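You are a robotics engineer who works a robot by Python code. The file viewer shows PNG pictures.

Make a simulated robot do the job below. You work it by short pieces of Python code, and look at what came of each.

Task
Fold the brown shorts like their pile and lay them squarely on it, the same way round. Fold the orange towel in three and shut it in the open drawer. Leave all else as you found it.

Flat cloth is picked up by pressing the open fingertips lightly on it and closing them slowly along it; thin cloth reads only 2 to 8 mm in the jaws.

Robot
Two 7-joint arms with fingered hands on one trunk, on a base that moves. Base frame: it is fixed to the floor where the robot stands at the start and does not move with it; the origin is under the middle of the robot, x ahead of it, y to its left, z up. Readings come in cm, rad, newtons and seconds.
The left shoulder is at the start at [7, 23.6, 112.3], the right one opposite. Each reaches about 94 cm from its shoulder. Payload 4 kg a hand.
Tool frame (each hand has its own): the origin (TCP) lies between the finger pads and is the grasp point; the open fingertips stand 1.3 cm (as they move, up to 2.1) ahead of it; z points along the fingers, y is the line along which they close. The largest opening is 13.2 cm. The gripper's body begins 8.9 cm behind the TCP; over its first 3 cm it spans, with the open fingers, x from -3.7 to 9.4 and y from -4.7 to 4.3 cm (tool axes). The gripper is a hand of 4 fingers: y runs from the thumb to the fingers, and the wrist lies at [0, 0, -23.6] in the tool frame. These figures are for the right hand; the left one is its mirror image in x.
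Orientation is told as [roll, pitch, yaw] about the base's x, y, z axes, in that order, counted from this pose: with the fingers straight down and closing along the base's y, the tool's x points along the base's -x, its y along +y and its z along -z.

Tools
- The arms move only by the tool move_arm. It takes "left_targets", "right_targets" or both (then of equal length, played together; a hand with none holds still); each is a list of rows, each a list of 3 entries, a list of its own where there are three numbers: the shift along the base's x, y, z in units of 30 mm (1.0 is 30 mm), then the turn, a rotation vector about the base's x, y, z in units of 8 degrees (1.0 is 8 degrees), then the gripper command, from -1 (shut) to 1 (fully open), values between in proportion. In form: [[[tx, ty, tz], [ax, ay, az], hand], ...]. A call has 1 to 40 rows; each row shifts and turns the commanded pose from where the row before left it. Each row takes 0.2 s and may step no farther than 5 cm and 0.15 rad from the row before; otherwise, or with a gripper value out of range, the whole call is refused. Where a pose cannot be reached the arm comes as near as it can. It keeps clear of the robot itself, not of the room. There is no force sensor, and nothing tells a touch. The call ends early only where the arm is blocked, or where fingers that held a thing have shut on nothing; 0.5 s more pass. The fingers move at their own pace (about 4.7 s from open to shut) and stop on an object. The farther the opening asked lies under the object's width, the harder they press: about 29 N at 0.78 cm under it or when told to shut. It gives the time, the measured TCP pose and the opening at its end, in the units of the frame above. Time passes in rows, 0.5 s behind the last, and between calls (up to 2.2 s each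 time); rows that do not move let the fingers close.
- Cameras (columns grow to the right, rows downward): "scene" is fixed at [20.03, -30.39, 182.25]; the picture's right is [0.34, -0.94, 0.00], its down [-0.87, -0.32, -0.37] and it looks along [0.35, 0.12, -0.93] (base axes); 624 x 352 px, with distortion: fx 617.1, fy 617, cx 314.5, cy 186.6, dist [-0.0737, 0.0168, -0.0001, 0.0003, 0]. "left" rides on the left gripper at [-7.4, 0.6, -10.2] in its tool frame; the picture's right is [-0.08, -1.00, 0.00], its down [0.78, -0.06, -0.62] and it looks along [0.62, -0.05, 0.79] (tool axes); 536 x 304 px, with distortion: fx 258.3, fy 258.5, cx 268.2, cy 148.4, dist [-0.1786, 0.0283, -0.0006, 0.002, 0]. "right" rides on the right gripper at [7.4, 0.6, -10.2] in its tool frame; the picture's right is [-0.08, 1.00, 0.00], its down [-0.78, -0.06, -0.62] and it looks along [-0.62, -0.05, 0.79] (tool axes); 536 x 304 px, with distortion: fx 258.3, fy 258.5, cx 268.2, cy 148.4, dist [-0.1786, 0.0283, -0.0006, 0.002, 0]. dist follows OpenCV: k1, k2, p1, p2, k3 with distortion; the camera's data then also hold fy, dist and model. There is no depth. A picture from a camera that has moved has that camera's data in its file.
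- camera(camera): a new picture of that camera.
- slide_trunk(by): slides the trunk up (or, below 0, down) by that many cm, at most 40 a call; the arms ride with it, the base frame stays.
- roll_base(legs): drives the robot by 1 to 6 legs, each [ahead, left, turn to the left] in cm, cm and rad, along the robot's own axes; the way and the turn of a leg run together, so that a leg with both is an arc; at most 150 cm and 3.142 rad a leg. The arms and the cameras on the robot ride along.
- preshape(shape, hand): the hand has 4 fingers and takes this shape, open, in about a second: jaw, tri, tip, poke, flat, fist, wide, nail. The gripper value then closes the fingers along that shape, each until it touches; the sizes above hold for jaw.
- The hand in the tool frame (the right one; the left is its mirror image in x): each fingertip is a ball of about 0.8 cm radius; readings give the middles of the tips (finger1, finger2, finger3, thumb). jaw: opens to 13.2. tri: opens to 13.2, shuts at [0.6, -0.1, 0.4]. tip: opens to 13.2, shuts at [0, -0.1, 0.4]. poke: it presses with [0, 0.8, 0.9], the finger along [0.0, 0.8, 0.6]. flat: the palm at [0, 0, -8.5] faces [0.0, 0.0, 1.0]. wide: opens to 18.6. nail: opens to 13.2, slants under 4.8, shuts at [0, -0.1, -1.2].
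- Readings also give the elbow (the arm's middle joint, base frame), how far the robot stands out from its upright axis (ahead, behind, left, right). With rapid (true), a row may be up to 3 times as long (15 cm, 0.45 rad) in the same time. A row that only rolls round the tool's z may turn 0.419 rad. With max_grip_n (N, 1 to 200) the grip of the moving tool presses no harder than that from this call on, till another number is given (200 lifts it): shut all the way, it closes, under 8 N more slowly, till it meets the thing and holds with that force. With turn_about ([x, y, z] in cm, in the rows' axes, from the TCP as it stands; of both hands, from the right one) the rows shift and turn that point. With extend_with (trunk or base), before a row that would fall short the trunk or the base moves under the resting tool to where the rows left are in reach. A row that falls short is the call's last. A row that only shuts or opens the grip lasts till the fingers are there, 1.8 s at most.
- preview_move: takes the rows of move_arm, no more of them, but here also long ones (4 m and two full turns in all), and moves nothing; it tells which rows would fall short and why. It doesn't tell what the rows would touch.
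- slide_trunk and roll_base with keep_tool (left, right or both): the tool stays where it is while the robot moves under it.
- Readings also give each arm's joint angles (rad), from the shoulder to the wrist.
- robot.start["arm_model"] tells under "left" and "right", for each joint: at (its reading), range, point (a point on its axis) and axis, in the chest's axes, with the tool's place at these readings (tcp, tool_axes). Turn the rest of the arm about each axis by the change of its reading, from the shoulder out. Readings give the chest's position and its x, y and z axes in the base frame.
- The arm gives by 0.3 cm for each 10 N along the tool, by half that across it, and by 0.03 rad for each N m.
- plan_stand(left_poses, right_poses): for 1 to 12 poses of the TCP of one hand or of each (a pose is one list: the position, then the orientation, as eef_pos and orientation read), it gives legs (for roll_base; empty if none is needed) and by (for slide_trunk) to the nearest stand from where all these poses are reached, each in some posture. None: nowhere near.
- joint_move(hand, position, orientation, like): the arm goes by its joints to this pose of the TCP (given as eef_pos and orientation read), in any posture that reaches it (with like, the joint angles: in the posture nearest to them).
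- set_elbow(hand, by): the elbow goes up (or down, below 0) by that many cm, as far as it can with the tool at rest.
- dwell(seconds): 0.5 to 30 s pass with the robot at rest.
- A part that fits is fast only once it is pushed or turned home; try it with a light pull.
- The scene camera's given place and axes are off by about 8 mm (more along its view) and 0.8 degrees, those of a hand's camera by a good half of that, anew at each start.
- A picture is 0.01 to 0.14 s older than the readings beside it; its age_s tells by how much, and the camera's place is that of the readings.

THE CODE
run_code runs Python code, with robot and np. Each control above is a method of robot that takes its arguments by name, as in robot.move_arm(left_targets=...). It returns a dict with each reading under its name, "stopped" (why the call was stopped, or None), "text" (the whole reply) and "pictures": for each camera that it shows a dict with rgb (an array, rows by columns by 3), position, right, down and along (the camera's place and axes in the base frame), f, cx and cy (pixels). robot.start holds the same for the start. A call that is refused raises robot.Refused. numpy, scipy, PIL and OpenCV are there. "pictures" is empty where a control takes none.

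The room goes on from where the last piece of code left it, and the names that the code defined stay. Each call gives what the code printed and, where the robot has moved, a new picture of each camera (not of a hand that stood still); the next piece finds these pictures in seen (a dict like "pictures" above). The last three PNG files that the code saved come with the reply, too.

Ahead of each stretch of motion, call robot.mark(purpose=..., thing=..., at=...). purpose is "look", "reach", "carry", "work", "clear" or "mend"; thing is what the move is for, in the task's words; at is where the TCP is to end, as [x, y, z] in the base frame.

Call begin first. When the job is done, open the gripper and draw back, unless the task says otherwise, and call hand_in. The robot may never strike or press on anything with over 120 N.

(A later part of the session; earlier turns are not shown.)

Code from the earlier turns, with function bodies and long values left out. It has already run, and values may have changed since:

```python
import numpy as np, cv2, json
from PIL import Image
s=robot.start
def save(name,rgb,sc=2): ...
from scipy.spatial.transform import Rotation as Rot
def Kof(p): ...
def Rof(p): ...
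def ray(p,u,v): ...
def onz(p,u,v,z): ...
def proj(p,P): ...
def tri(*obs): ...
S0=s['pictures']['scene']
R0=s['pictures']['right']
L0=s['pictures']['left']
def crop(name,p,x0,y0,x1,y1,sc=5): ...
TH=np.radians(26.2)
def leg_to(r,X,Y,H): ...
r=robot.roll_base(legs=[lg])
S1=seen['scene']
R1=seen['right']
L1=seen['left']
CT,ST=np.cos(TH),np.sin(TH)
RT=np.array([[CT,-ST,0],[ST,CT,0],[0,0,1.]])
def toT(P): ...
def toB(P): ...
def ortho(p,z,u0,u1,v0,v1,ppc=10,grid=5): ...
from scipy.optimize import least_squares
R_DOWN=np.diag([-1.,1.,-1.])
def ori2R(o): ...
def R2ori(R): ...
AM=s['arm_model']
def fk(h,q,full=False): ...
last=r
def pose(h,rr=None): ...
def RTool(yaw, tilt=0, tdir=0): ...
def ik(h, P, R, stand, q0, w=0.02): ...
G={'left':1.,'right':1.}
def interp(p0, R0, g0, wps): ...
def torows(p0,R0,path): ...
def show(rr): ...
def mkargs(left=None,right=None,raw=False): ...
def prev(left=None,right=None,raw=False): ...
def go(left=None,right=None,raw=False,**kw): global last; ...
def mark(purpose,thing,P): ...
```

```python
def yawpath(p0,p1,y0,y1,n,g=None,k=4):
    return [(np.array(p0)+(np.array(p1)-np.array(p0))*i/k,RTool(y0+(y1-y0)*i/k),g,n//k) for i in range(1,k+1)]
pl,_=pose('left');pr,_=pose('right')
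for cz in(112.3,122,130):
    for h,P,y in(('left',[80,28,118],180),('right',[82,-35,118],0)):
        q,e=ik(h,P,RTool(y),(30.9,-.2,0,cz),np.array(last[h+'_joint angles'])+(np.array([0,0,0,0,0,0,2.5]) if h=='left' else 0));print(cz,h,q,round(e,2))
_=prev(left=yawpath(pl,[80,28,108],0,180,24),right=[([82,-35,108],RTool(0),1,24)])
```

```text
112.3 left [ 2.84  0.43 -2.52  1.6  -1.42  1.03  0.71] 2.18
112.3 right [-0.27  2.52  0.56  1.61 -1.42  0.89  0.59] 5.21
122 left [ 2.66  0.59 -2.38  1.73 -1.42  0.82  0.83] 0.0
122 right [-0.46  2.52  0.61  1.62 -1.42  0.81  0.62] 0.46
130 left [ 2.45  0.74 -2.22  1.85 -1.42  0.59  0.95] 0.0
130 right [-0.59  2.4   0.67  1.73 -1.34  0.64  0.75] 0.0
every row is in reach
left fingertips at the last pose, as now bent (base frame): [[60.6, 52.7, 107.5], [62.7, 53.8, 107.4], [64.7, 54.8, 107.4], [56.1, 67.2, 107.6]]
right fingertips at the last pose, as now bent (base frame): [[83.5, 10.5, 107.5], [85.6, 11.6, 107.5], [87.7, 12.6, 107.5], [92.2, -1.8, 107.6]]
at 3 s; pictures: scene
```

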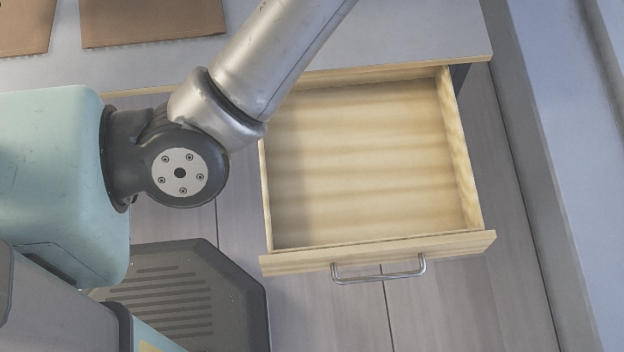

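```python
L=yawpath(pl,[86,30,109],0,180,24);Rr=[([88,-36,108],RTool(0),1,24)]
_=prev(left=L,right=Rr)
if 'every row' in _['text']:
    mark('look','brown shorts, their pile and the orange towel',[86,30,109])
    r=go(left=L,right=Rr)
```

```text
right hand would fall short: row 21, 23 (row 21: joint 2, 5 at its end (1 is at the shoulder); short by 0.6 cm and 0.0 rad; another posture of the arm reaches the last pose; with extend_with the robot looks for a place from which the rows are in reach)
left fingertips at the last pose, as now bent (base frame): [[64.9, 57.3, 108.7], [67.0, 58.3, 108.6], [69.1, 59.3, 108.6], [60.4, 71.8, 108.8]]
right fingertips at the last pose, as now bent (base frame): [[89.5, 12.2, 107.5], [91.6, 13.2, 107.5], [93.7, 14.3, 107.5], [98.2, -0.1, 107.6]]
at 3 s; pictures: scene
```

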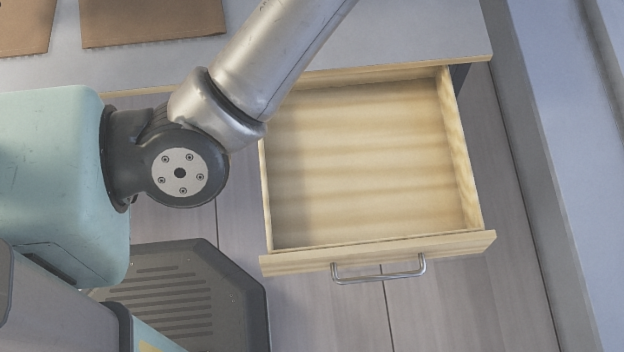

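```python
Rr=[([83,-34,108],RTool(0),1,24)]
_=prev(left=L,right=Rr)
if 'every row' in _['text']:
    mark('look','brown shorts, their pile and the orange towel',[86,30,109])
    r=go(left=L,right=Rr)
```

```text
every row is in reach
left fingertips at the last pose, as now bent (base frame): [[64.9, 57.3, 108.7], [67.0, 58.3, 108.6], [69.1, 59.3, 108.6], [60.4, 71.8, 108.8]]
right fingertips at the last pose, as now bent (base frame): [[84.0, 11.7, 107.5], [86.1, 12.8, 107.5], [88.1, 13.8, 107.5], [92.6, -0.6, 107.6]]
t 8.9 stopped None
left [ 85.88  30.16 109.16] ori [ -0.11  -0.11 179.96] w 13.18 q [ 2.6   0.47 -2.5   1.47 -1.41  0.89  0.64] elb [ 56.41  37.43 138.3 ]
   tips [[-2.42, 7.4, 0.48], [-0.01, 7.4, 0.5], [2.36, 7.39, 0.54], [0.01, -7.6, 0.39]]
right [ 82.88 -33.98 108.01] ori [-0.   -0.11 -0.3 ] w 13.18 q [-0.47  2.55  0.62  1.6  -1.41  0.83  0.65] elb [ 53.59 -41.49 137.81]
   tips [[2.31, 7.35, 0.45], [-0.02, 7.39, 0.44], [-2.27, 7.38, 0.55], [-0.02, -7.44, 0.42]]
base [30.88 -0.19] -0.1 chest z 112.3
["left joints allow a turn about the tool's z of: [3.665, -2.269]", "right joints allow a turn about the tool's z of: [2.269, -3.665]"]
at 9 s; pictures: scene, right, left
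```

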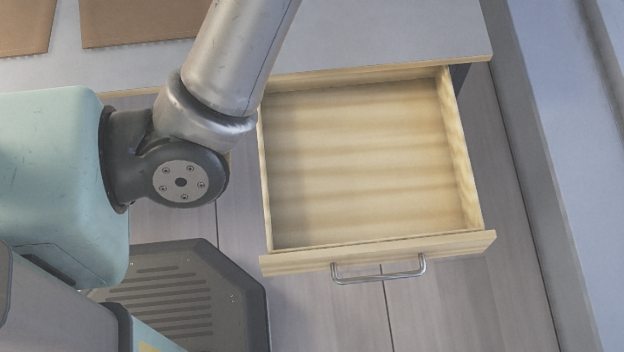

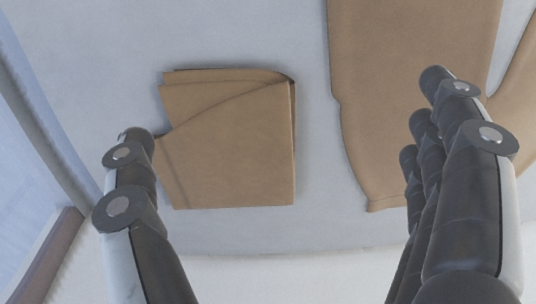

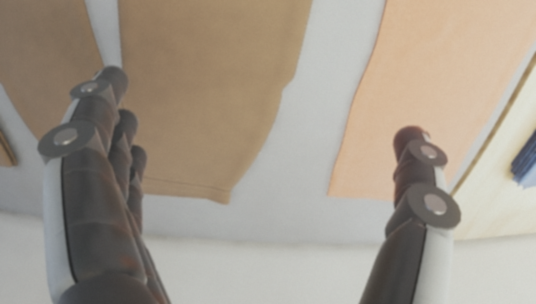

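```python
R2=seen['right'];L2=seen['left']
Image.fromarray(ortho(R2,80.7,70,150,-85,35,11)).save('a.png')
Image.fromarray(ortho(L2,80.7,70,150,-25,105,11)).save('b.png')
Image.fromarray(R2['rgb'][50:230,130:330][::-1,::-1]).resize((1400,1260),Image.BICUBIC).save('c.png')
```

```text
at 9 s; pictures: a.png, b.png, c.png
```

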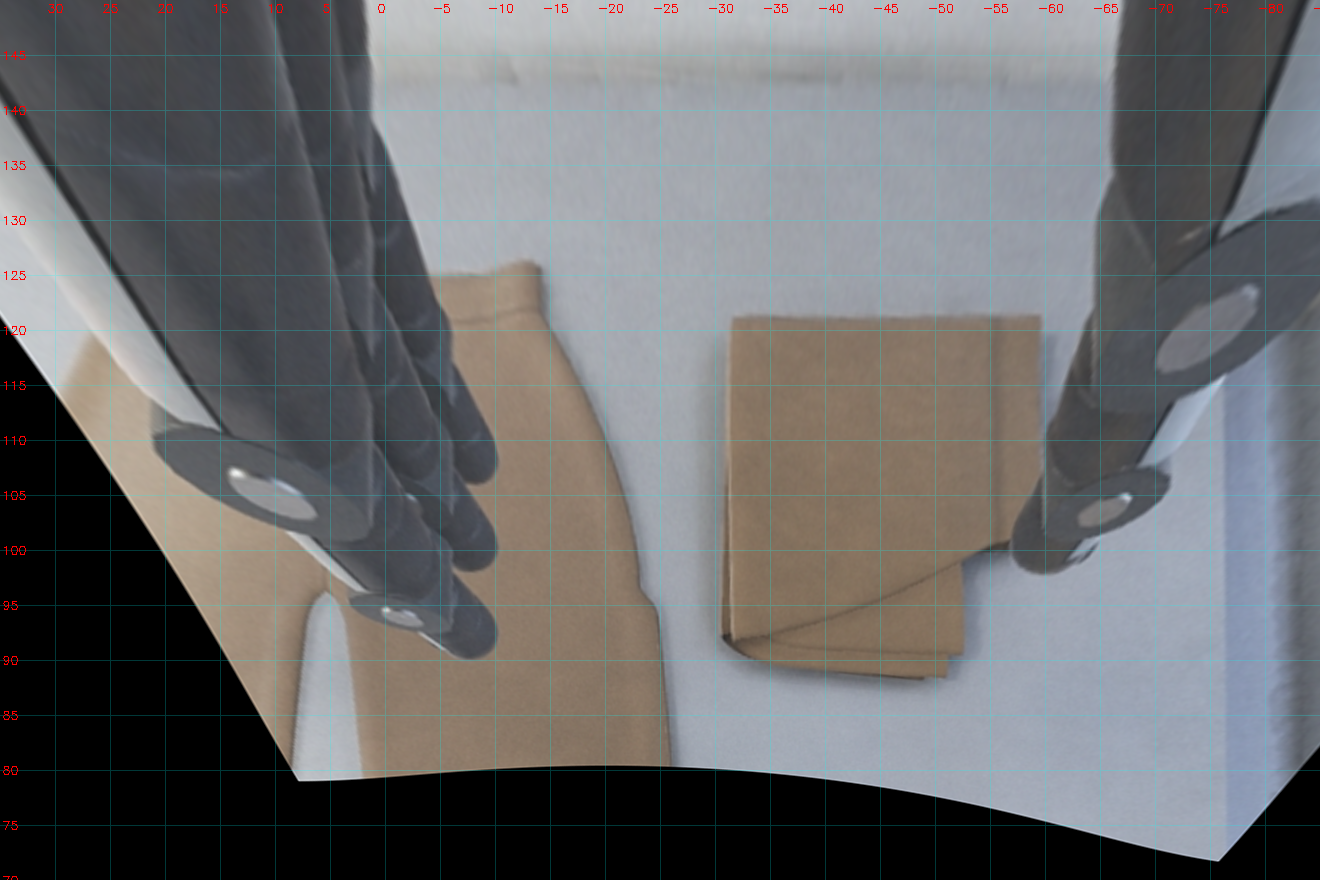

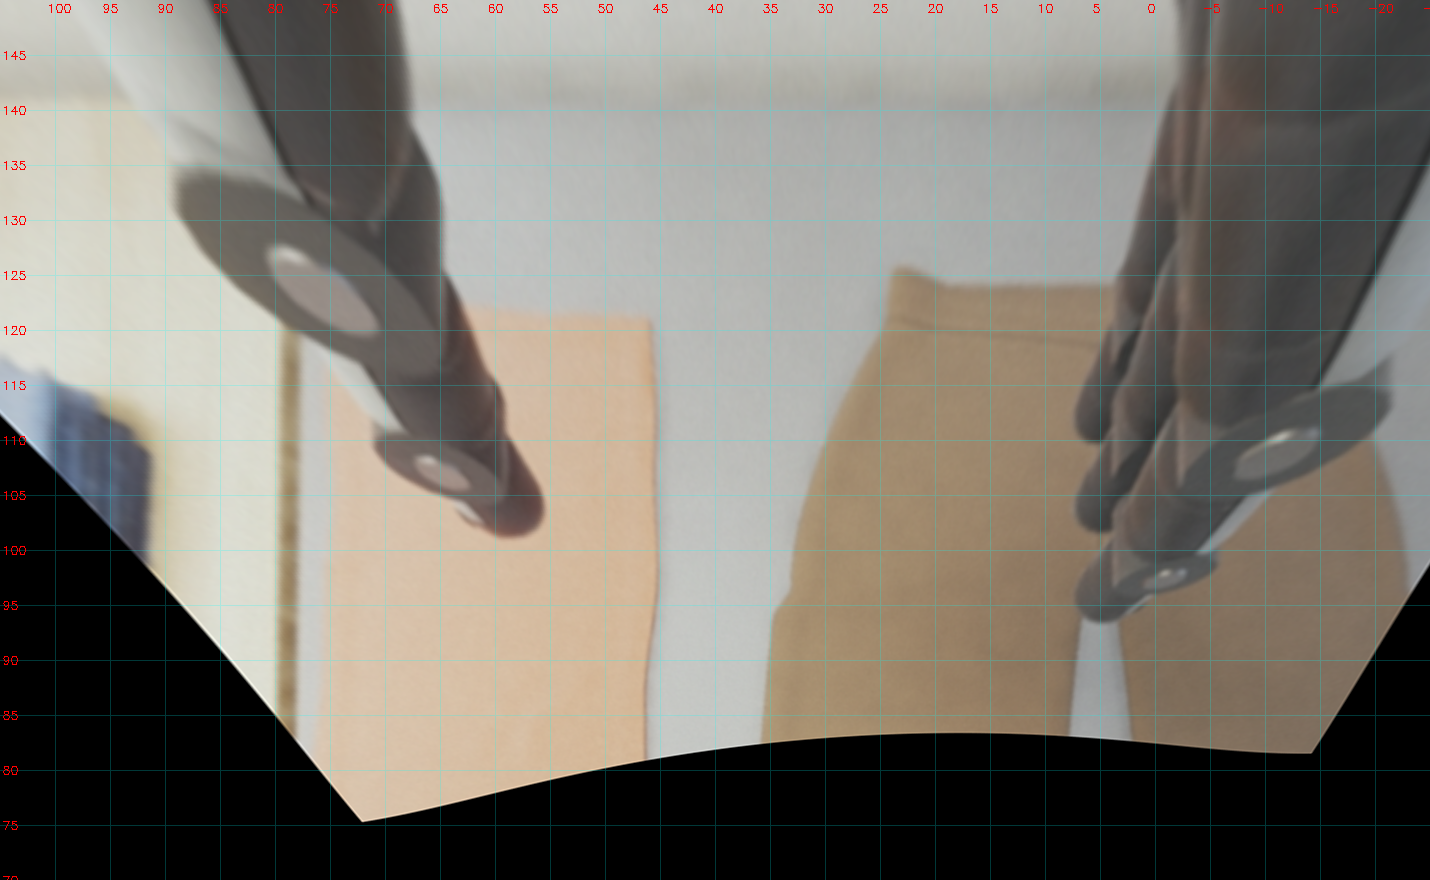

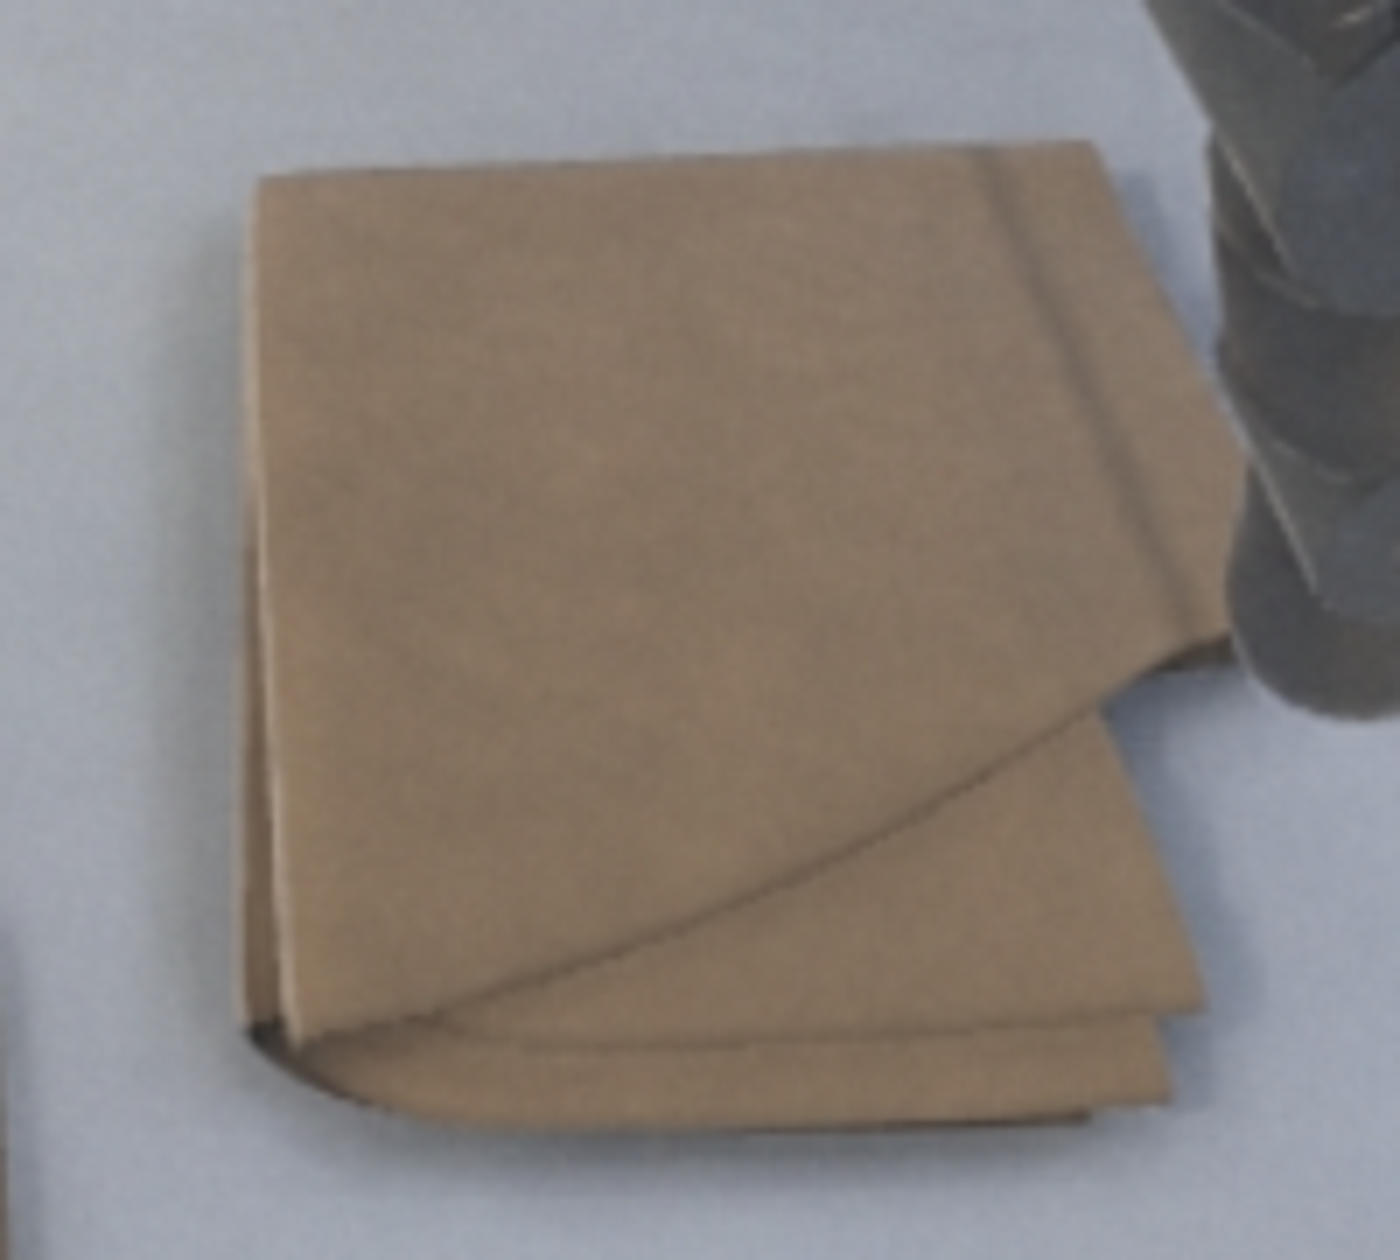

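```python
def f1(x,y): return 535.5-x/3,303.5-y/3
def f2(x,y): return 329.5-x/7,229.5-y/7
for n,a,b in[('far-left',(582,102),(259,178)),('far-right',(1043,88),(1095,141)),('near-left',(497,508),(298,1042)),('upper leg',(1097,498),(1208,1011)),('lower leg',(1076,554),(1172,1102)),('dark',(1024,574),(1090,1120)),('band far',(978,89),(975,148)),('band near',(1093,297),(1200,632))]:
    X,e=tri((R1,*f1(*a)),(R2,*f2(*b)));print(n,toT(X),e)
def enh(im,lo=None,hi=None):
    im=im.astype(float);lo=np.percentile(im,1) if lo is None else lo;hi=np.percentile(im,99) if hi is None else hi
    return (np.clip((im-lo)/(hi-lo),0,1)**.8*255).astype(np.uint8)
Image.fromarray(enh(R1['rgb'][100:215,145:385][::-1,::-1],20,190)).resize((240*6,115*6),Image.BICUBIC).save('a.png')
Image.fromarray(enh(L2['rgb'][100:220,0:90][::-1,::-1],20,190)).resize((90*8,120*8),Image.BICUBIC).save('b.png')
Image.fromarray(L2['rgb'][::-1,::-1]).resize((536*3,304*3),Image.BICUBIC).save('c.png')
```

```text
far-left [117.38 -31.76  83.76] [0.03, 0.03]
far-right [118.63 -58.26  82.9 ] [0.05, 0.05]
near-left [ 90.66 -31.85  83.3 ] [0.01, 0.01]
upper leg [ 89.51 -51.3   83.04] [0.05, 0.05]
lower leg [ 87.76 -50.12  82.57] [0.0, 0.0]
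dark [ 88.2  -48.94  80.77] [0.02, 0.02]
band far [118.49 -54.19  82.85] [0.09, 0.09]
band near [ 99.42 -54.51  83.  ] [0.05, 0.05]
at 9 s; pictures: a.png, b.png, c.png
```

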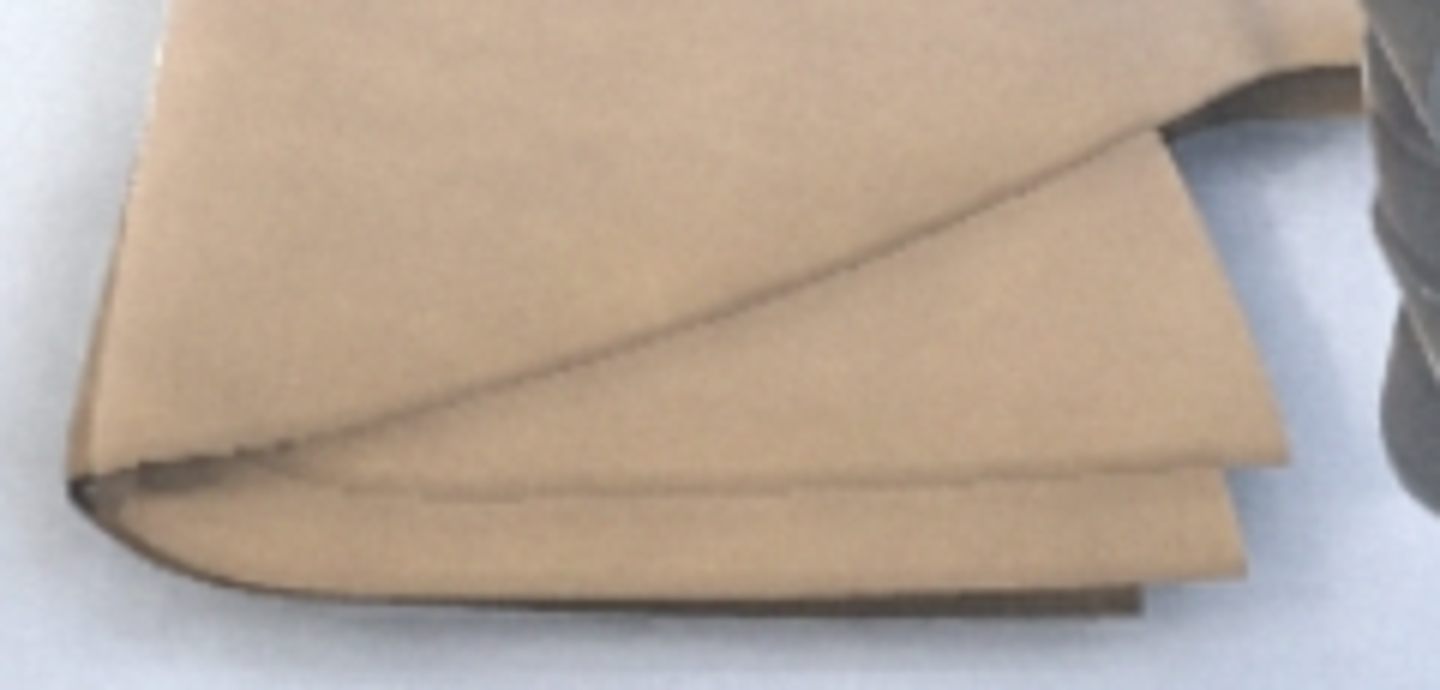

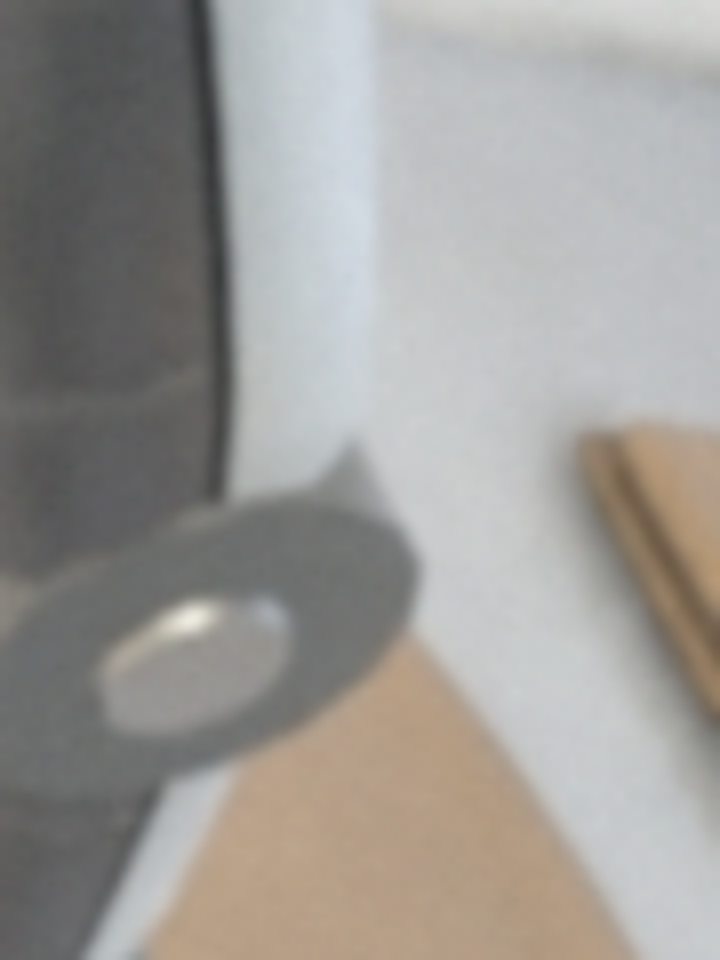

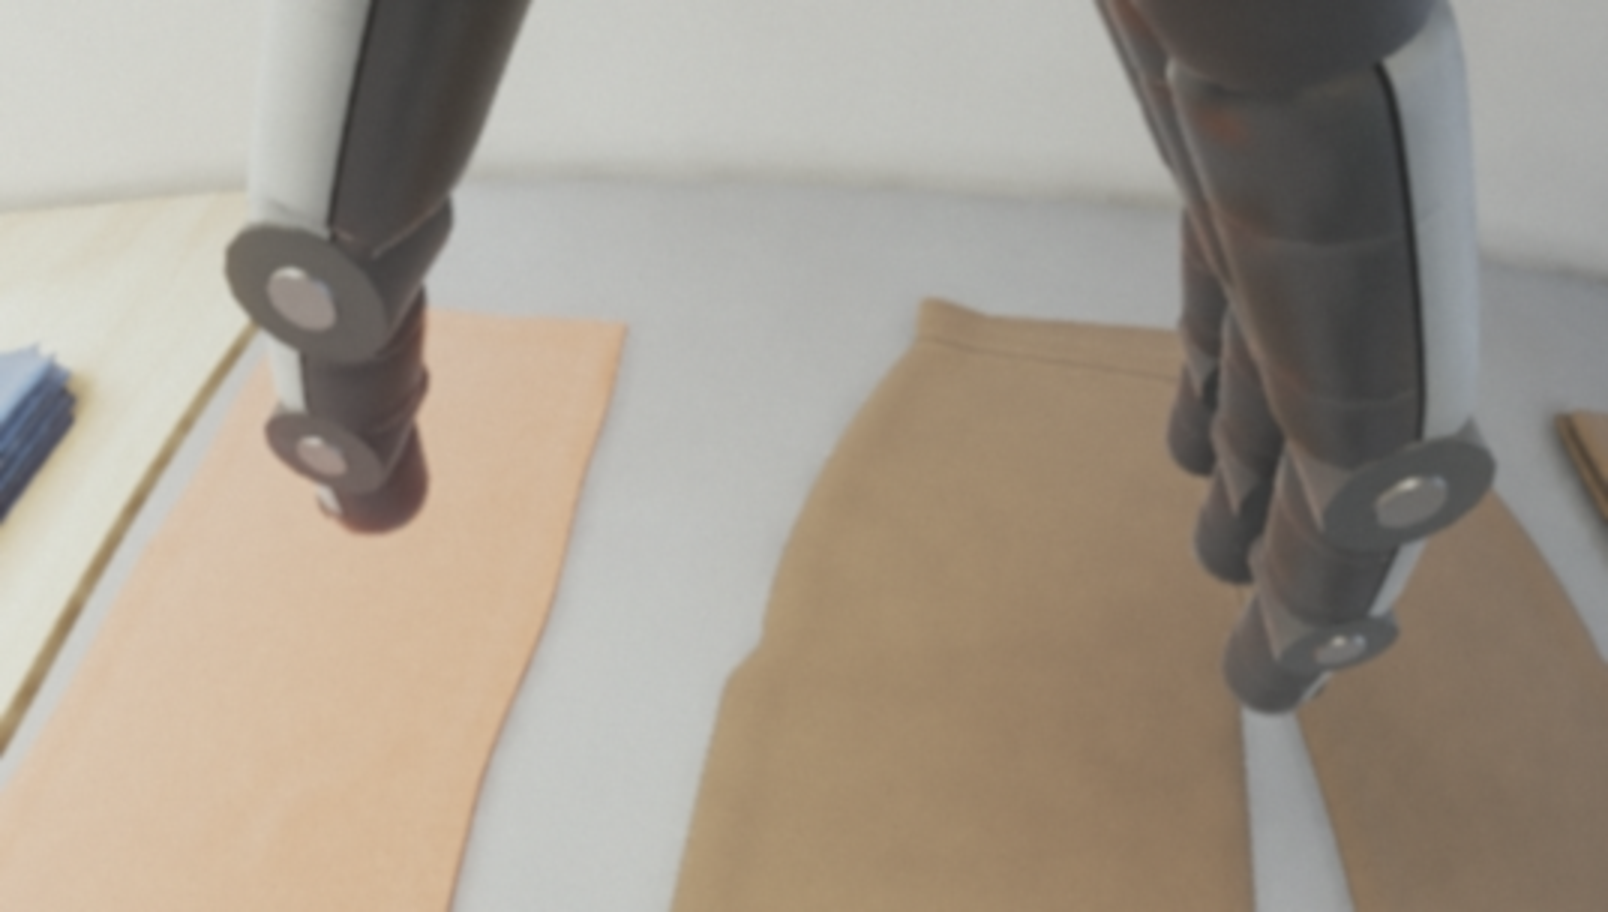

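```python
def ony(p,u,v,y):
    o,d=ray(p,u,v);o=toT(o);d=toT(d);return o+d*(y-o[1])/d[1]
print('chest side face',[ (ony(S1,u,v,-15.5)-[30.9,0,0]) for u,v in[(97,92),(104,110),(130,215),(128,270),(105,287),(50,243)]])
print('carriage',[ (ony(S1,u,v,-12)-[30.9,0,0]) for u,v in[(128,312),(187,350),(120,300)]])
print('hem R outer',toT(onz(S1,225.7,32.2,80.7)),'L1',toT(onz(L1,534,167,80.7)),'hem L outer',toT(onz(L1,12,140,80.7)))
print('waist L',toT(onz(L2,535.5-922/3,303.5-300/3,81.8)),'waist R',toT(onz(R2,368,212,81.8)))
def relpath(h,stand,wps):
    # poses for another stand -> same poses against the robot as it stands now
    x,y,hd=last['robot x, y, heading'];b=toT([x,y,last['chest position'][2]]);Rn=Rot.from_euler('z',hd-TH).as_matrix()
    Rs=Rot.from_euler('z',stand[2],degrees=True).as_matrix();c=np.array([stand[0],stand[1],stand[3]])
    return [(b+Rn@Rs.T@(np.array(P,float)-c),Rn@Rs.T@R,G[h]) for P,R in wps]
def prevrel(segs):
    # segs: list of (stand,(Pl,Rl),(Pr,Rr))
    Lp=[relpath('left',st,[l])[0] for st,l,r_ in segs];Rp=[relpath('right',st,[r_])[0] for st,l,r_ in segs]
    a,_=mkargs(Lp,Rp,raw=True);t=robot.preview_move(**a)['text']
    return '\n'.join(l for l in t.split('\n') if 'fingertips' not in l)
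for st in[(56,50,-25,120),(58,48,-20,120),(55,45,-30,120),(58,55,-20,120),(56,40,-35,120),(60,50,-10,120)]:
    out=[]
    for h,P,y in(('left',[121,22,81.5],180),('right',[82.5,33.5,81.5],0)):
        q,e=ik(h,P,RTool(y),st,np.array(last[h+'_joint angles']));out+=[q,round(e,2)]
    print(st,*out)
    print('   ',prevrel([(st,([118,22,100],RTool(180)),([85,33.5,100],RTool(0))),(st,([121,22,81.5],RTool(180)),([82.5,33.5,81.5],RTool(0)))]))
```

```text
chest side face [array([ 11.67, -15.5 , 121.72]), array([ 10.77, -15.5 , 119.11]), array([  1.54, -15.5 , 108.07]), array([ -5.94, -15.5 , 109.08]), array([-10.  , -15.5 , 117.88]), array([ -9.48, -15.5 , 132.68])]
carriage [array([ -8.53, -12.  ,  96.81]), array([ -8.72, -12.  ,  54.36]), array([ -7.59, -12.  , 100.59])]
hem R outer [ 79.04 -26.78  80.7 ] L1 [ 78.61 -26.18  80.7 ] hem L outer [77.93 36.05 80.7 ]
waist L [124.05  24.    81.8 ] waist R [124.57 -14.1   81.8 ]
(56, 50, -25, 120) [ 1.56 -0.29 -2.52  0.4  -1.01  0.82  1.4 ] 1.75 [-1.1   2.52  0.86  2.46 -0.79 -0.06  1.23] 10.98
    left hand would fall short: row 2 (row 2: joint 3 at its end (1 is at the shoulder); short by 9.4 cm and 0.0 rad; another posture of the arm reaches the last pose; with extend_with the robot looks for a place from which the rows are in reach)
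right hand would fall short: row 1, 2 (row 1: joint 2, 5 at its end (1 is at the shoulder); short by 11.2 cm and 0.122 rad; another posture of the arm reaches the last pose; with extend_with the robot looks for a place from which the rows are in reach)
(58, 48, -20, 120) [ 1.59 -0.35 -2.52  0.47 -0.98  0.81  1.44] 1.3 [-1.1   2.52  0.83  2.46 -0.78 -0.03  1.31] 10.55
    left hand would fall short: row 2 (row 2: joint 2, 3 at its end (1 is at the shoulder); short by 3.6 cm and 0.0 rad; another posture of the arm reaches the last pose; with extend_with the robot looks for a place from which the rows are in reach)
right hand would fall short: row 1, 2 (row 1: joint 2, 5 at its end (1 is at the shoulder); short by 8.8 cm and 0.087 rad; another posture of the arm reaches the last pose; with extend_with the robot looks for a place from which the rows are in reach)
(55, 45, -30, 120) [ 1.66  0.01 -2.35  0.75 -1.05  0.62  1.39] 0.0 [-1.1   2.52  0.92  2.46 -0.74 -0.01  1.17] 16.32
    right hand would fall short: row 1, 2 (row 1: joint 2, 5 at its end (1 is at the shoulder); short by 20.7 cm and 0.227 rad; another posture of the arm reaches the last pose; with extend_with the robot looks for a place from which the rows are in reach)
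(58, 55, -20, 120) [ 1.64 -0.35 -2.52  0.6  -0.79  0.76  1.65] 5.22 [-1.1   2.52  0.77  2.46 -0.83 -0.1   1.28] 5.78
    left hand would fall short: row 1, 2 (row 1: the arm would meet the robot's body; short by 7.3 cm and 0.052 rad; no clear posture reaches the last pose from here; it does with the base 10.0 cm ahead and 0.0 to the left; it does with the tool turned by [0.017, -0.524, 0.0] rad about the base axes; with extend_with the robot looks for a place from which the rows are in reach)
right hand would fall short: row 1, 2 (row 1: joint 1, 2, 5 at its end (1 is at the shoulder); short by 0.4 cm and 0.0 rad; another posture of the arm reaches the last pose; with extend_with the robot looks for a place from which the rows are in reach)
(56, 40, -35, 120) [ 1.78  0.36 -2.3   1.22 -1.01  0.4   1.51] 0.0 [-1.1   2.52  0.95  2.46 -0.68  0.05  1.12] 21.34
    right hand would fall short: row 1, 2 (row 1: joint 2, 5 at its end (1 is at the shoulder); short by 28.0 cm and 0.314 rad; another posture of the arm reaches the last pose; with extend_with the robot looks for a place from which the rows are in reach)
(60, 50, -10, 120) [ 1.61 -0.35 -2.12  0.69 -1.06  0.42  1.36] 6.31 [-1.1   2.52  0.71  2.46 -0.78 -0.06  1.43] 7.69
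    left hand would fall short: row 1, 2 (row 1: the arm would meet the robot's body; short by 9.3 cm and 0.035 rad; no clear posture reaches the last pose from here; it does with the base 7.1 cm ahead and -7.1 to the left; it does with the tool turned by [-0.087, -0.524, 0.0] rad about the base axes; with extend_with the robot looks for a place from which the rows are in reach)
right hand would fall short: row 1, 2 (row 1: joint 4 at its end (1 is at the shoulder); short by 7.6 cm and 0.035 rad; the last pose is in reach with the trunk moved by 5.0 cm; with extend_with the robot looks for a place from which the rows are in reach)
at 9 s; pictures: scene
```

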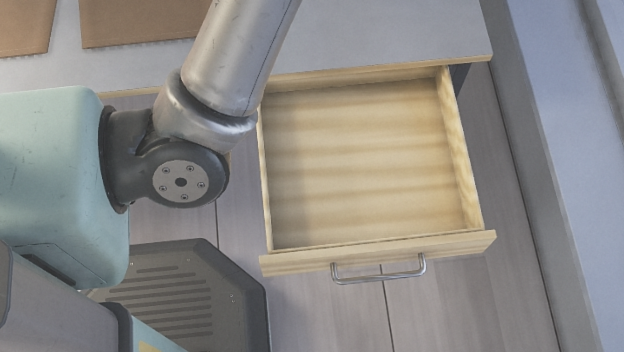

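```python
def bfk(h,Q):
    m=AM[h];N=len(Q);R=np.tile(np.eye(3),(N,1,1));t=np.zeros((N,3));pts=[];axs=[]
    for i in range(7):
        a=np.array(m['axis'][i],float);a/=np.linalg.norm(a);p=np.array(m['point'][i])
        pts.append(R@p+t);axs.append(R@a)
        Ri=Rot.from_rotvec(np.outer(Q[:,i]-m['at'][i],a)).as_matrix()
        t=np.einsum('nij,nj->ni',R,p-Ri@p)+t;R=R@Ri
    return R@np.array(m['tcp'])+t,R@np.array(m['tool_axes']).T,np.stack(pts,1),np.stack(axs,1)
def bik(h,P,R,Q0,it=60,mg=.08):
    rg=np.array(AM[h]['range']);lo,hi=rg[:,0]+mg,rg[:,1]-mg;Q=np.clip(Q0.copy(),lo,hi);mid=(lo+hi)/2;hw=(hi-lo)/2
    W=np.ones_like(Q)
    for k in range(it):
        p,Rr,pts,axs=bfk(h,Q)
        e=np.concatenate([P-p,30*Rot.from_matrix(R@Rr.transpose(0,2,1)).as_rotvec()],1)
        J=np.concatenate([np.cross(axs,p[:,None]-pts),30*axs],2).transpose(0,2,1)
        W=np.ones_like(Q)
        for rep in range(2):
            Jw=J*W[:,None,:];Ji=Jw.transpose(0,2,1)@np.linalg.inv(Jw@Jw.transpose(0,2,1)+4*np.eye(6))
            dq=np.einsum('nij,nj->ni',Ji,e)*W
            if k<it-10:
                g=-.15*((Q-mid)/hw)**5*W;dq+=(g-np.einsum('nij,nj->ni',Ji,np.einsum('nij,nj->ni',Jw,g)))*W
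            W=np.where(((Q<=lo+1e-6)&(dq<0))|((Q>=hi-1e-6)&(dq>0)),0.,W)
        sc=np.minimum(1,.3/np.maximum(1e-9,np.abs(dq).max(1)));Q=np.clip(Q+dq*sc[:,None],lo,hi)
    p,Rr,pts,axs=bfk(h,Q);e=np.concatenate([P-p,30*Rot.from_matrix(R@Rr.transpose(0,2,1)).as_rotvec()],1)
    return Q,np.linalg.norm(e,axis=1),pts
def wmap(h,dz,yaw,q0):
    xs=np.arange(80,14,-5);ys=np.arange(60,-61,-5);X,Y=np.meshgrid(xs,ys,indexing='ij');P=np.stack([X,Y,np.full_like(X,dz)],-1).reshape(-1,3).astype(float)
    Q,e,pts=bik(h,P,np.tile(RTool(yaw),(len(P),1,1)),np.tile(np.array(q0,float),(len(P),1)))
    print(h,'dz',dz,'q0',q0);print('   '+''.join('%4d'%y for y in ys))
    for i,x in enumerate(xs): print('%3d'%x+''.join(('%4d'%pts[i*len(ys)+j,3,2]) if e[i*len(ys)+j]<.3 else '   .' for j in range(len(ys))))
qn=[1.7,.5,-1.5,1.5,-1,0.3,0]
for dz in(-31,-42,-20):
    wmap('left',dz,180,[1.7,.5,-1.8,1.5,-1,0.3,1])
wmap('right',-31,0,[-0.68,2.31,0.58,1.68,-1.25,0.53,0.64])
wmap('right',-42,0,[-0.68,2.31,0.58,1.68,-1.25,0.53,0.64])
```

```text
40  35  30  25  20  15  10   5   0  -5 -10 -15 -20 -25 -30 -35 -40 -45 -50 -55 -60
 80   .   .   .   .   .   .   .   .   .   .   .   .   .   .   .   .   .   .   .   .   .   .   .   .   .
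 75   .   .   .   .   .   .   .   .   .   .   .   .   .   .   .   .   .   .   .   .   .   .   .   .   .
 70   .   .   .   .   1   3   3   3   4   3   3   .   .   .   .   .   .   .   .   .   .   .   .   .   .
 65   .   .   2   4   5   5   6   6   6   6   6   5   5   .   .   .   .   .   .   .   .   .   .   .   .
 60   2   3   4   5   6   6   7   7   8   8   8   8   7   6   .   .   .   .   .   .   .   .   .   .   .
 55   3   4   4   5   6   6   7   8   8   9   9   9   9   8   7   .   .   .   .   .   .   .   .   .   .
 50   4   4   4   5   5   6   7   8   9   9  10  10  10   9   8   7   .   .   .   .   .   .   .   .   .
 45   4   4   5   5   5   5   6   8   9   9  10  10  10  10  10   9   .   .   .   .   .   .   .   .   .
 40   .   .   .   .   5   5   6   7   9  10  11  11  11  11  10   9   .   .   .   .   .   .   .   .   .
 35  14  14   .   .   .   5   5   5   7  10  11  12  12  11  11  10   .   .   .   .   .   .   .   .   .
 30  14  14  15  15   .   .   .   .   .   .   .  12  12  12  11  11   .   .   .   .   .   .   .   .   .
 25  15  15  15   .   .   .   .   .   .   .   .   .  13  12  12   5   .   .   .   .   .   .   .   .   .
 20  15  15  15   .   .   .   .   .   .   .   .   .   .  12  12   .   .   .   .   .   .   .   .   .   .
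 15  16  16   .   .   .   .   .   .   .   .   .   .   .  11   .   .   .   .   .   .   .   .   .   .   .
left dz -42 q0 [1.7, 0.5, -1.8, 1.5, -1, 0.3, 1]
     60  55  50  45  40  35  30  25  20  15  10   5   0  -5 -10 -15 -20 -25 -30 -35 -40 -45 -50 -55 -60
 80   .   .   .   .   .   .   .   .   .   .   .   .   .   .   .   .   .   .   .   .   .   .   .   .   .
 75   .   .   .   .   .   .   .   .   .   .   .   .   .   .   .   .   .   .   .   .   .   .   .   .   .
 70   .   .   .   .   .  -4  -4  -3  -3  -3  -4   .   .   .   .   .   .   .   .   .   .   .   .   .   .
 65   .   .  -4  -3  -2  -2  -2  -1  -1  -2  -2  -3  -3   .   .   .   .   .   .   .   .   .   .   .   .
 60  -4  -3  -2  -2  -1  -1  -1   0   0   0   0  -1  -1  -2   .   .   .   .   .   .   .   .   .   .   .
 55  -3  -2  -1  -1  -1  -1   0   0   0   0   0   0   0  -1  -2   .   .   .   .   .   .   .   .   .   .
 50  -2  -2  -1  -1  -1  -1   0   0   0   0   0   0   0   0  -1  -3   .   .   .   .   .   .   .   .   .
 45  -2  -2  -2  -1  -1  -1  -1   0   0   0   0   0   0   0   0  -1   .   .   .   .   .   .   .   .   .
 40  -1  -1  -2  -2  -2  -2  -1  -1   0   0   0   1   1   0   0   0   .   .   .   .   .   .   .   .   .
 35   0   0  -1  -1  -2  -2  -2  -1   0   0   0   1   1   0   0   0   .   .   .   .   .   .   .   .   .
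 30   2   1   1   0  -1  -2  -2  -2  -1   0   0   1   1   0   0   0   .   .   .   .   .   .   .   .   .
 25   5   5   4   2   0   .   .   .   .   .  -5   0   0   0   0   .   .   .   .   .   .   .   .   .   .
 20   7   7   7   6   .   .   .   .   .   .   .  -5   0   0  -3   .   .   .   .   .   .   .   .   .   .
 15   9  10   9   .   .   .   .   .   .   .   .   .  -1  -5   .   .   .   .   .   .   .   .   .   .   .
left dz -20 q0 [1.7, 0.5, -1.8, 1.5, -1, 0.3, 1]
     60  55  50  45  40  35  30  25  20  15  10   5   0  -5 -10 -15 -20 -25 -30 -35 -40 -45 -50 -55 -60
 80   .   .   .   .   .   .   .   .   .   .   .   .   .   .   .   .   .   .   .   .   .   .   .   .   .
 75   .   .   .   .   .   .   .   .   .   .   .   .   .   .   .   .   .   .   .   .   .   .   .   .   .
 70   .   .   .   .   .   .   9  10  11  10   .   .   .   .   .   .   .   .   .   .   .   .   .   .   .
 65   .   .   .  11  12  12  13  14  14  14  14  13  12   .   .   .   .   .   .   .   .   .   .   .   .
 60   .   .  12  13  13  14  14  15  15  16  16  15  15  14   .   .   .   .   .   .   .   .   .   .   .
 55   .   .  13  13  14  14  15  15  16  17  17  17  17  16  15   .   .   .   .   .   .   .   .   .   .
 50   .   .   .  14  14  14  15  16  16  17  18  18  18  17  17  16   .   .   .   .   .   .   .   .   .
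 45   .   .   .   .  14  14  14  15  17  18  18  19  19  19  18  17   .   .   .   .   .   .   .   .   .
 40   .   .   .   .   .  14  14  15  16  18  19  19  19  19  19  18   .   .   .   .   .   .   .   .   .
 35   .   .   .   .   .   .  14   .   .  18  19  20  20  20  20  19   .   .   .   .   .   .   .   .   .
 30   .   .   .   .   .   .   .   .   .   .   .  20  21  21  20  20   .   .   .   .   .   .   .   .   .
 25   .   .   .   .   .   .   .   .   .   .   .   .  21  21  21  20   .   .   .   .   .   .   .   .   .
 20  20  19  18   .   .   .   .   .   .   .   .   .   .  22  21  21   .   .   .   .   .   .   .   .   .
 15  19  18   .   .   .   .   .   .   .   .   .   .   .  22  22   .   .   .   .   .   .   .   .   .   .
right dz -31 q0 [-0.68, 2.31, 0.58, 1.68, -1.25, 0.53, 0.64]
     60  55  50  45  40  35  30  25  20  15  10   5   0  -5 -10 -15 -20 -25 -30 -35 -40 -45 -50 -55 -60
 80   .   .   .   .   .   .   .   .   .   .   .   .   .   .   .   .   .   .   .   .   .   .   .   .   .
 75   .   .   .   .   .   .   .   .   .   .   .   .   .   .   .   .   .   .   .   .   .   .   .   .   .
 70   .   .   .   .   .   .   .   .   .   .   .   .   .   .   .   .   .   .   .   .   .   .   .   .   .
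 65   .   .   .   .   .   .   .   .   .   .   .   .   .   .   .   .   .   .   .   .   .   .   .   .   .
 60   .   .   .   .   .   .   .   .   .   .   .   .   .   .   .   .   .   .   .   .  11  11  11  10   .
 55   .   .   .   .   .   .   .   .   .   .   .   .   .   .   .   .   .   .  12  14  14  13  13  12  11
 50   .   .   .   .   .   .   .   .   .   .   .   .   .   .   .   .   .  13  15  15  14  14  14  13  12
 45   .   .   .   .   .   .   .   .   .   .   .   .   .   .   .   .  12  15  15  15  15  15  14  14  13
 40   .   .   .   .   .   .   .   .   .   .   .   .   .   .   .   .  15  16  16  15  15  15  14  14  14
 35   .   .   .   .   .   .   .   .   .   .   .   .   .   .   .   .  11  10  16  15  15  15  15  15  14
 30   .   .   .   .   .   .   .   .   .   .   .   .   .   .   .   .   .   .   .   .  10  15  15  15  15
 25   .   .   .   .   .   .   .   .   .   .   .   .   .   .   .   .   .   .   .   .   .   8  16  16  16
 20   .   .   .   .   .   .   .   .   .   .   .   .   .   .   .   .   .   .   .   .   .   .  16  16  16
 15   .   .   .   .   .   .   .   .   .   .   .   .   .   .   .   .   .   .   .   .   .   .   .  16  17
right dz -42 q0 [-0.68, 2.31, 0.58, 1.68, -1.25, 0.53, 0.64]
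     60  55  50  45  40  35  30  25  20  15  10   5   0  -5 -10 -15 -20 -25 -30 -35 -40 -45 -50 -55 -60
 80   .   .   .   .   .   .   .   .   .   .   .   .   .   .   .   .   .   .   .   .   .   .   .   .   .
 75   .   .   .   .   .   .   .   .   .   .   .   .   .   .   .   .   .   .   .   .   .   .   .   .   .
 70   .   .   .   .   .   .   .   .   .   .   .   .   .   .   .   .   .   .   .   .   .   .   .   .   .
 65   .   .   .   .   .   .   .   .   .   .   .   .   .   .   .   .   .   .   .   .   .   .   .   .   .
 60   .   .   .   .   .   .   .   .   .   .   .   .   .   .   .   .   .   .   .   .   .   .   .   .   .
 55   .   .   .   .   .   .   .   .   .   .   .   .   .   .   .   .   .   .   .   .   .   .   .   .   .
 50   .   .   .   .   .   .   .   .   .   .   .   .   .   .   .   .   .   .   .   .  10   9   8   8   .
 45   .   .   .   .   .   .   .   .   .   .   .   .   .   .   .   .   .   .  11  10  10  10   9   9   8
 40   .   .   .   .   .   .   .   .   .   .   .   .   .   .   .   .   .   .  10  10  10   9   9   8   7
 35   .   .   .   .   .   .   .   .   .   .   .   .   .   .   .   .   .   .  10  10   9   8   6  -3   5
 30   .   .   .   .   .   .   .   .   .   .   .   .   .   .   .   .   .   .   9   9   7  -5  -4  -5  -5
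 25   .   .   .   .   .   .   .   .   .   .   .   .   .   .   .   .   .   .   .   .  -5   .   .   .   .
 20   .   .   .   .   .   .   .   .   .   .   .   .   .   .   .   .   .   .   .   .   .   .   .   .   .
 15   .   .   .   .   .   .   .   .   .   .   .   .   .   .   .   .   .   .   .   .   .   .   .   .   .
at 9 s; pictures: none, as the robot has not moved
```

```python
print('leg',toT(onz(L0,55,52,0)),toT(onz(L1,33,261,0)))
def rel_cam(p,xyh):
    q=dict(p);Rz=Rot.from_euler('z',xyh[2]).as_matrix();q['position']=Rz.T@(np.array(p['position'])-[xyh[0],xyh[1],0])
    for k in('right','down','along'): q[k]=Rz.T@np.array(p[k])
    return q
Sr=rel_cam(S1,[27.79,13.47,.455]);Lr=rel_cam(L0,[.16,-.09,.001])
print(tri((Sr,203,239),(Lr,314,85)),tri((Sr,265,290),(Lr,347,128)))
QN=np.array([1.7,.5,-1.8,1.5,-1,0.3,1])
def segd(a,b,c,d):
    t=np.linspace(0,1,12)[:,None];A=a+(b-a)*t;B=c+(d-c)*t;return np.linalg.norm(A[:,None]-B[None],axis=2).min()
def check(st,l,r_,pr=True):
    Rs=Rot.from_euler('z',st[2],degrees=True).as_matrix();c=np.array([st[0],st[1],st[3]]);res={};o=''
    for h,(P,R) in(('left',l),('right',r_)):
        Pc=Rs.T@(np.array(P,float)-c);Q,e,pts=bik(h,Pc[None],(Rs.T@R)[None],QN[None].copy());pts=pts[0]
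        res[h]=(Q[0],e[0],[pts[1],pts[3],pts[4],pts[5],Pc]);o+=' %s rel %s q %s e %.1f |'%(h[0],Pc.round(0),Q[0],e[0])
    a,b=res['left'][2],res['right'][2];d=min(segd(a[i],a[i+1],b[j],b[j+1]) for i in range(4) for j in range(4))
    if pr: print(st,o,'gap %.0f'%d)
    return res
for st in[(57,38,-30,125),(58,38,-25,125),(58,40,-25,128),(56,38,-30,128),(59,38,-20,128),(55,38,-35,128)]:
    check(st,([120,22.5,81.5],RTool(180)),([83,33.5,81.5],RTool(0)))
    check(st,([120,18.5,92],RTool(180)),([83,19.5,97],RTool(0)))
```

```text
leg [72.33 76.77  0.  ] [-175.75  267.82    0.  ]
(array([ 26.57, -10.16,  16.34]), [0.17, 0.17]) (array([ 10.18, -26.25,  16.63]), [0.26, 0.26])
(57, 38, -30, 125)  l rel [ 62.  18. -44.] q [ 1.52  0.35 -1.94  1.12 -1.2   0.13  1.32] e 0.0 | r rel [ 25.   9. -44.] q [ 1.56 -0.24 -1.98  1.97 -1.19 -0.16  1.66] e 0.0 | gap 22
(57, 38, -30, 125)  l rel [ 64.  15. -33.] q [ 1.77  0.24 -2.08  1.12 -1.24  0.37  1.41] e 0.0 | r rel [ 32.  -3. -28.] q [ 2.05  0.23 -1.9   2.33 -1.09  0.2   1.56] e 0.0 | gap 31
(58, 38, -25, 125)  l rel [ 63.  12. -44.] q [ 1.52  0.21 -1.95  1.02 -1.21  0.16  1.29] e 0.0 | r rel [ 25.   6. -44.] q [ 1.57 -0.19 -2.    2.05 -1.18 -0.19  1.76] e 0.0 | gap 22
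(58, 38, -25, 125)  l rel [ 64.   9. -33.] q [ 1.76  0.1  -2.09  1.02 -1.23  0.41  1.38] e 0.0 | r rel [ 30.  -6. -28.] q [ 2.03  0.32 -1.88  2.43 -1.14  0.17  1.65] e 0.0 | gap 31
(58, 40, -25, 128)  l rel [ 64.  10. -46.] q [ 1.43  0.12 -1.91  0.84 -1.22  0.13  1.2 ] e 0.0 | r rel [ 25.   5. -46.] q [ 1.47 -0.12 -2.04  2.03 -1.19 -0.28  1.67] e 0.0 | gap 22
(58, 40, -25, 128)  l rel [ 65.   7. -36.] q [ 1.67  0.02 -2.07  0.87 -1.24  0.39  1.33] e 0.0 | r rel [ 31.  -8. -31.] q [ 1.98  0.36 -1.97  2.42 -1.12  0.07  1.57] e 0.0 | gap 30
(56, 38, -30, 128)  l rel [ 63.  19. -46.] q [ 1.44  0.32 -1.9   0.98 -1.2   0.1   1.23] e 0.0 | r rel [ 26.  10. -46.] q [ 1.45 -0.23 -2.    1.88 -1.21 -0.22  1.57] e 0.0 | gap 22
(56, 38, -30, 128)  l rel [ 65.  15. -36.] q [ 1.69  0.23 -2.05  1.03 -1.24  0.33  1.35] e 0.0 | r rel [ 33.  -3. -31.] q [ 1.97  0.2  -1.94  2.28 -1.1   0.12  1.51] e 0.0 | gap 30
(59, 38, -20, 128)  l rel [ 63.   6. -46.] q [ 1.43  0.04 -1.91  0.82 -1.22  0.13  1.18] e 0.0 | r rel [ 24.   4. -46.] q [ 1.47 -0.12 -2.05  2.07 -1.2  -0.3   1.8 ] e 0.0 | gap 21
(59, 38, -20, 128)  l rel [ 64.   3. -36.] q [ 1.67 -0.06 -2.07  0.86 -1.24  0.4   1.31] e 0.0 | r rel [ 29.  -9. -31.] q [ 1.75  0.41 -1.74  2.43 -1.39  0.07  1.66] e 1.7 | gap 27
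(55, 38, -35, 128)  l rel [ 62.  25. -46.] q [ 1.44  0.47 -1.88  1.07 -1.19  0.07  1.25] e 0.0 | r rel [ 26.  12. -46.] q [ 1.44 -0.29 -1.98  1.79 -1.23 -0.2   1.46] e 0.0 | gap 22
(55, 38, -35, 128)  l rel [ 64.  21. -36.] q [ 1.7   0.38 -2.04  1.12 -1.24  0.29  1.37] e 0.0 | r rel [ 34.   1. -31.] q [ 1.97  0.11 -1.93  2.18 -1.09  0.16  1.43] e 0.0 | gap 30
at 9 s; pictures: none, as the robot has not moved
```

```python
def roll(u,v,H,**kw):
    global last
    B=toB([u,v,0]);lg=leg_to(last['robot x, y, heading'],B[0],B[1],TH+np.radians(H));print('leg',np.array(lg))
    rr=robot.roll_base(legs=[lg],**kw);last=rr;show(rr);return rr
mark('reach','brown shorts, left side',[118,22.5,96])
last=robot.slide_trunk(by=13.5,keep_tool='both');show(last)
r=roll(56,38,-30)
```

```text
t 11.4 stopped None
left [ 85.87  30.11 109.05] ori [ -0.11  -0.11 179.9 ] w 13.18 q [ 2.42  0.63 -2.44  1.7  -1.2   0.6   0.89] elb [ 59.05  42.29 146.  ]
   tips [[-2.42, 7.4, 0.48], [-0.01, 7.4, 0.5], [2.36, 7.39, 0.54], [0.01, -7.6, 0.39]]
right [ 82.83 -33.93 107.91] ori [-0.11  0.   -0.3 ] w 13.18 q [-0.67  2.4   0.64  1.8  -1.2   0.55  0.86] elb [ 56.15 -45.83 145.3 ]
   tips [[2.31, 7.35, 0.45], [-0.02, 7.39, 0.44], [-2.27, 7.38, 0.55], [-0.02, -7.44, 0.42]]
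base [30.88 -0.19] -0.1 chest z 125.7
leg [14.5  43.91 -0.52]
t 14.7 stopped None
left [118.79  36.65 109.06] ori [  0.    -0.23 149.93] w 13.18 q [ 2.42  0.63 -2.44  1.7  -1.2   0.61  0.89] elb [101.58  60.59 145.99]
   tips [[-2.42, 7.4, 0.48], [-0.01, 7.4, 0.5], [2.36, 7.39, 0.54], [0.01, -7.6, 0.39]]
right [ 84.13 -17.29 107.99] ori [ -0.11   0.   -30.33] w 13.18 q [-0.67  2.4   0.64  1.8  -1.2   0.55  0.86] elb [ 54.96 -14.22 145.39]
   tips [[2.31, 7.35, 0.45], [-0.02, 7.39, 0.44], [-2.27, 7.38, 0.55], [-0.02, -7.44, 0.42]]
base [56.14 38.23] -30.2 chest z 125.69
at 15 s; pictures: scene, right, left
```

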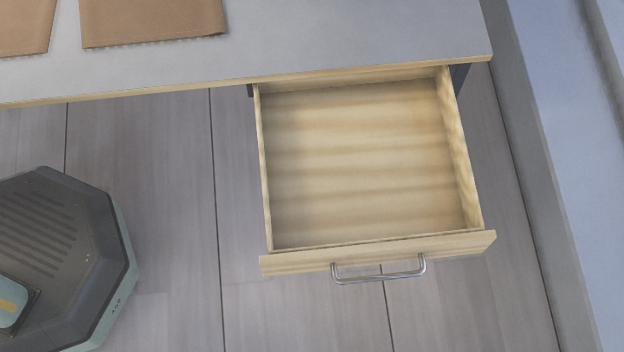

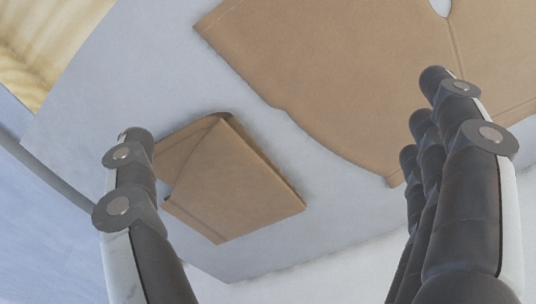

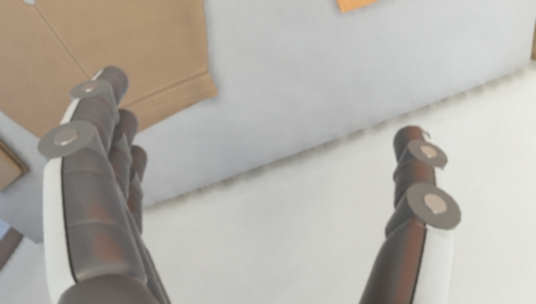

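```python
R3=seen['right'];L3=seen['left'];S3=seen['scene']
Image.fromarray(ortho(L3,80.6,90,145,-10,70,16)).save('a.png')
Image.fromarray(ortho(R3,80.6,60,135,-65,25,14)).save('b.png')
Image.fromarray(R3['rgb'][90:260,140:330][::-1,::-1]).resize((190*7,170*7),Image.BICUBIC).save('c.png')
def T3(*o): 
    X,e=tri(*o);return toT(X),e
print('towel far right',T3((L2,535.5-627/3,303.5-323/3),(L3,340.5,13.5)))
print('waist left',T3((L2,535.5-922/3,303.5-300/3),(L3,218,94)))
print('hem right',T3((S3,225.7,32.2),(R3,193,26.5),(L1,534,167)))
print('crotch',T3((R2,489,98),(R3,446,18),(L3,31,6)))
```

```text
towel far right (array([122.26,  46.48,  79.64]), [0.08, 0.08])
waist left (array([125.63,  23.94,  80.4 ]), [0.16, 0.16])
hem right (array([ 78.55, -26.44,  80.71]), [0.54, 0.44, 0.13])
crotch (array([96.57,  5.3 , 81.12]), [0.38, 0.16, 0.25])
at 15 s; pictures: a.png, b.png, c.png
```

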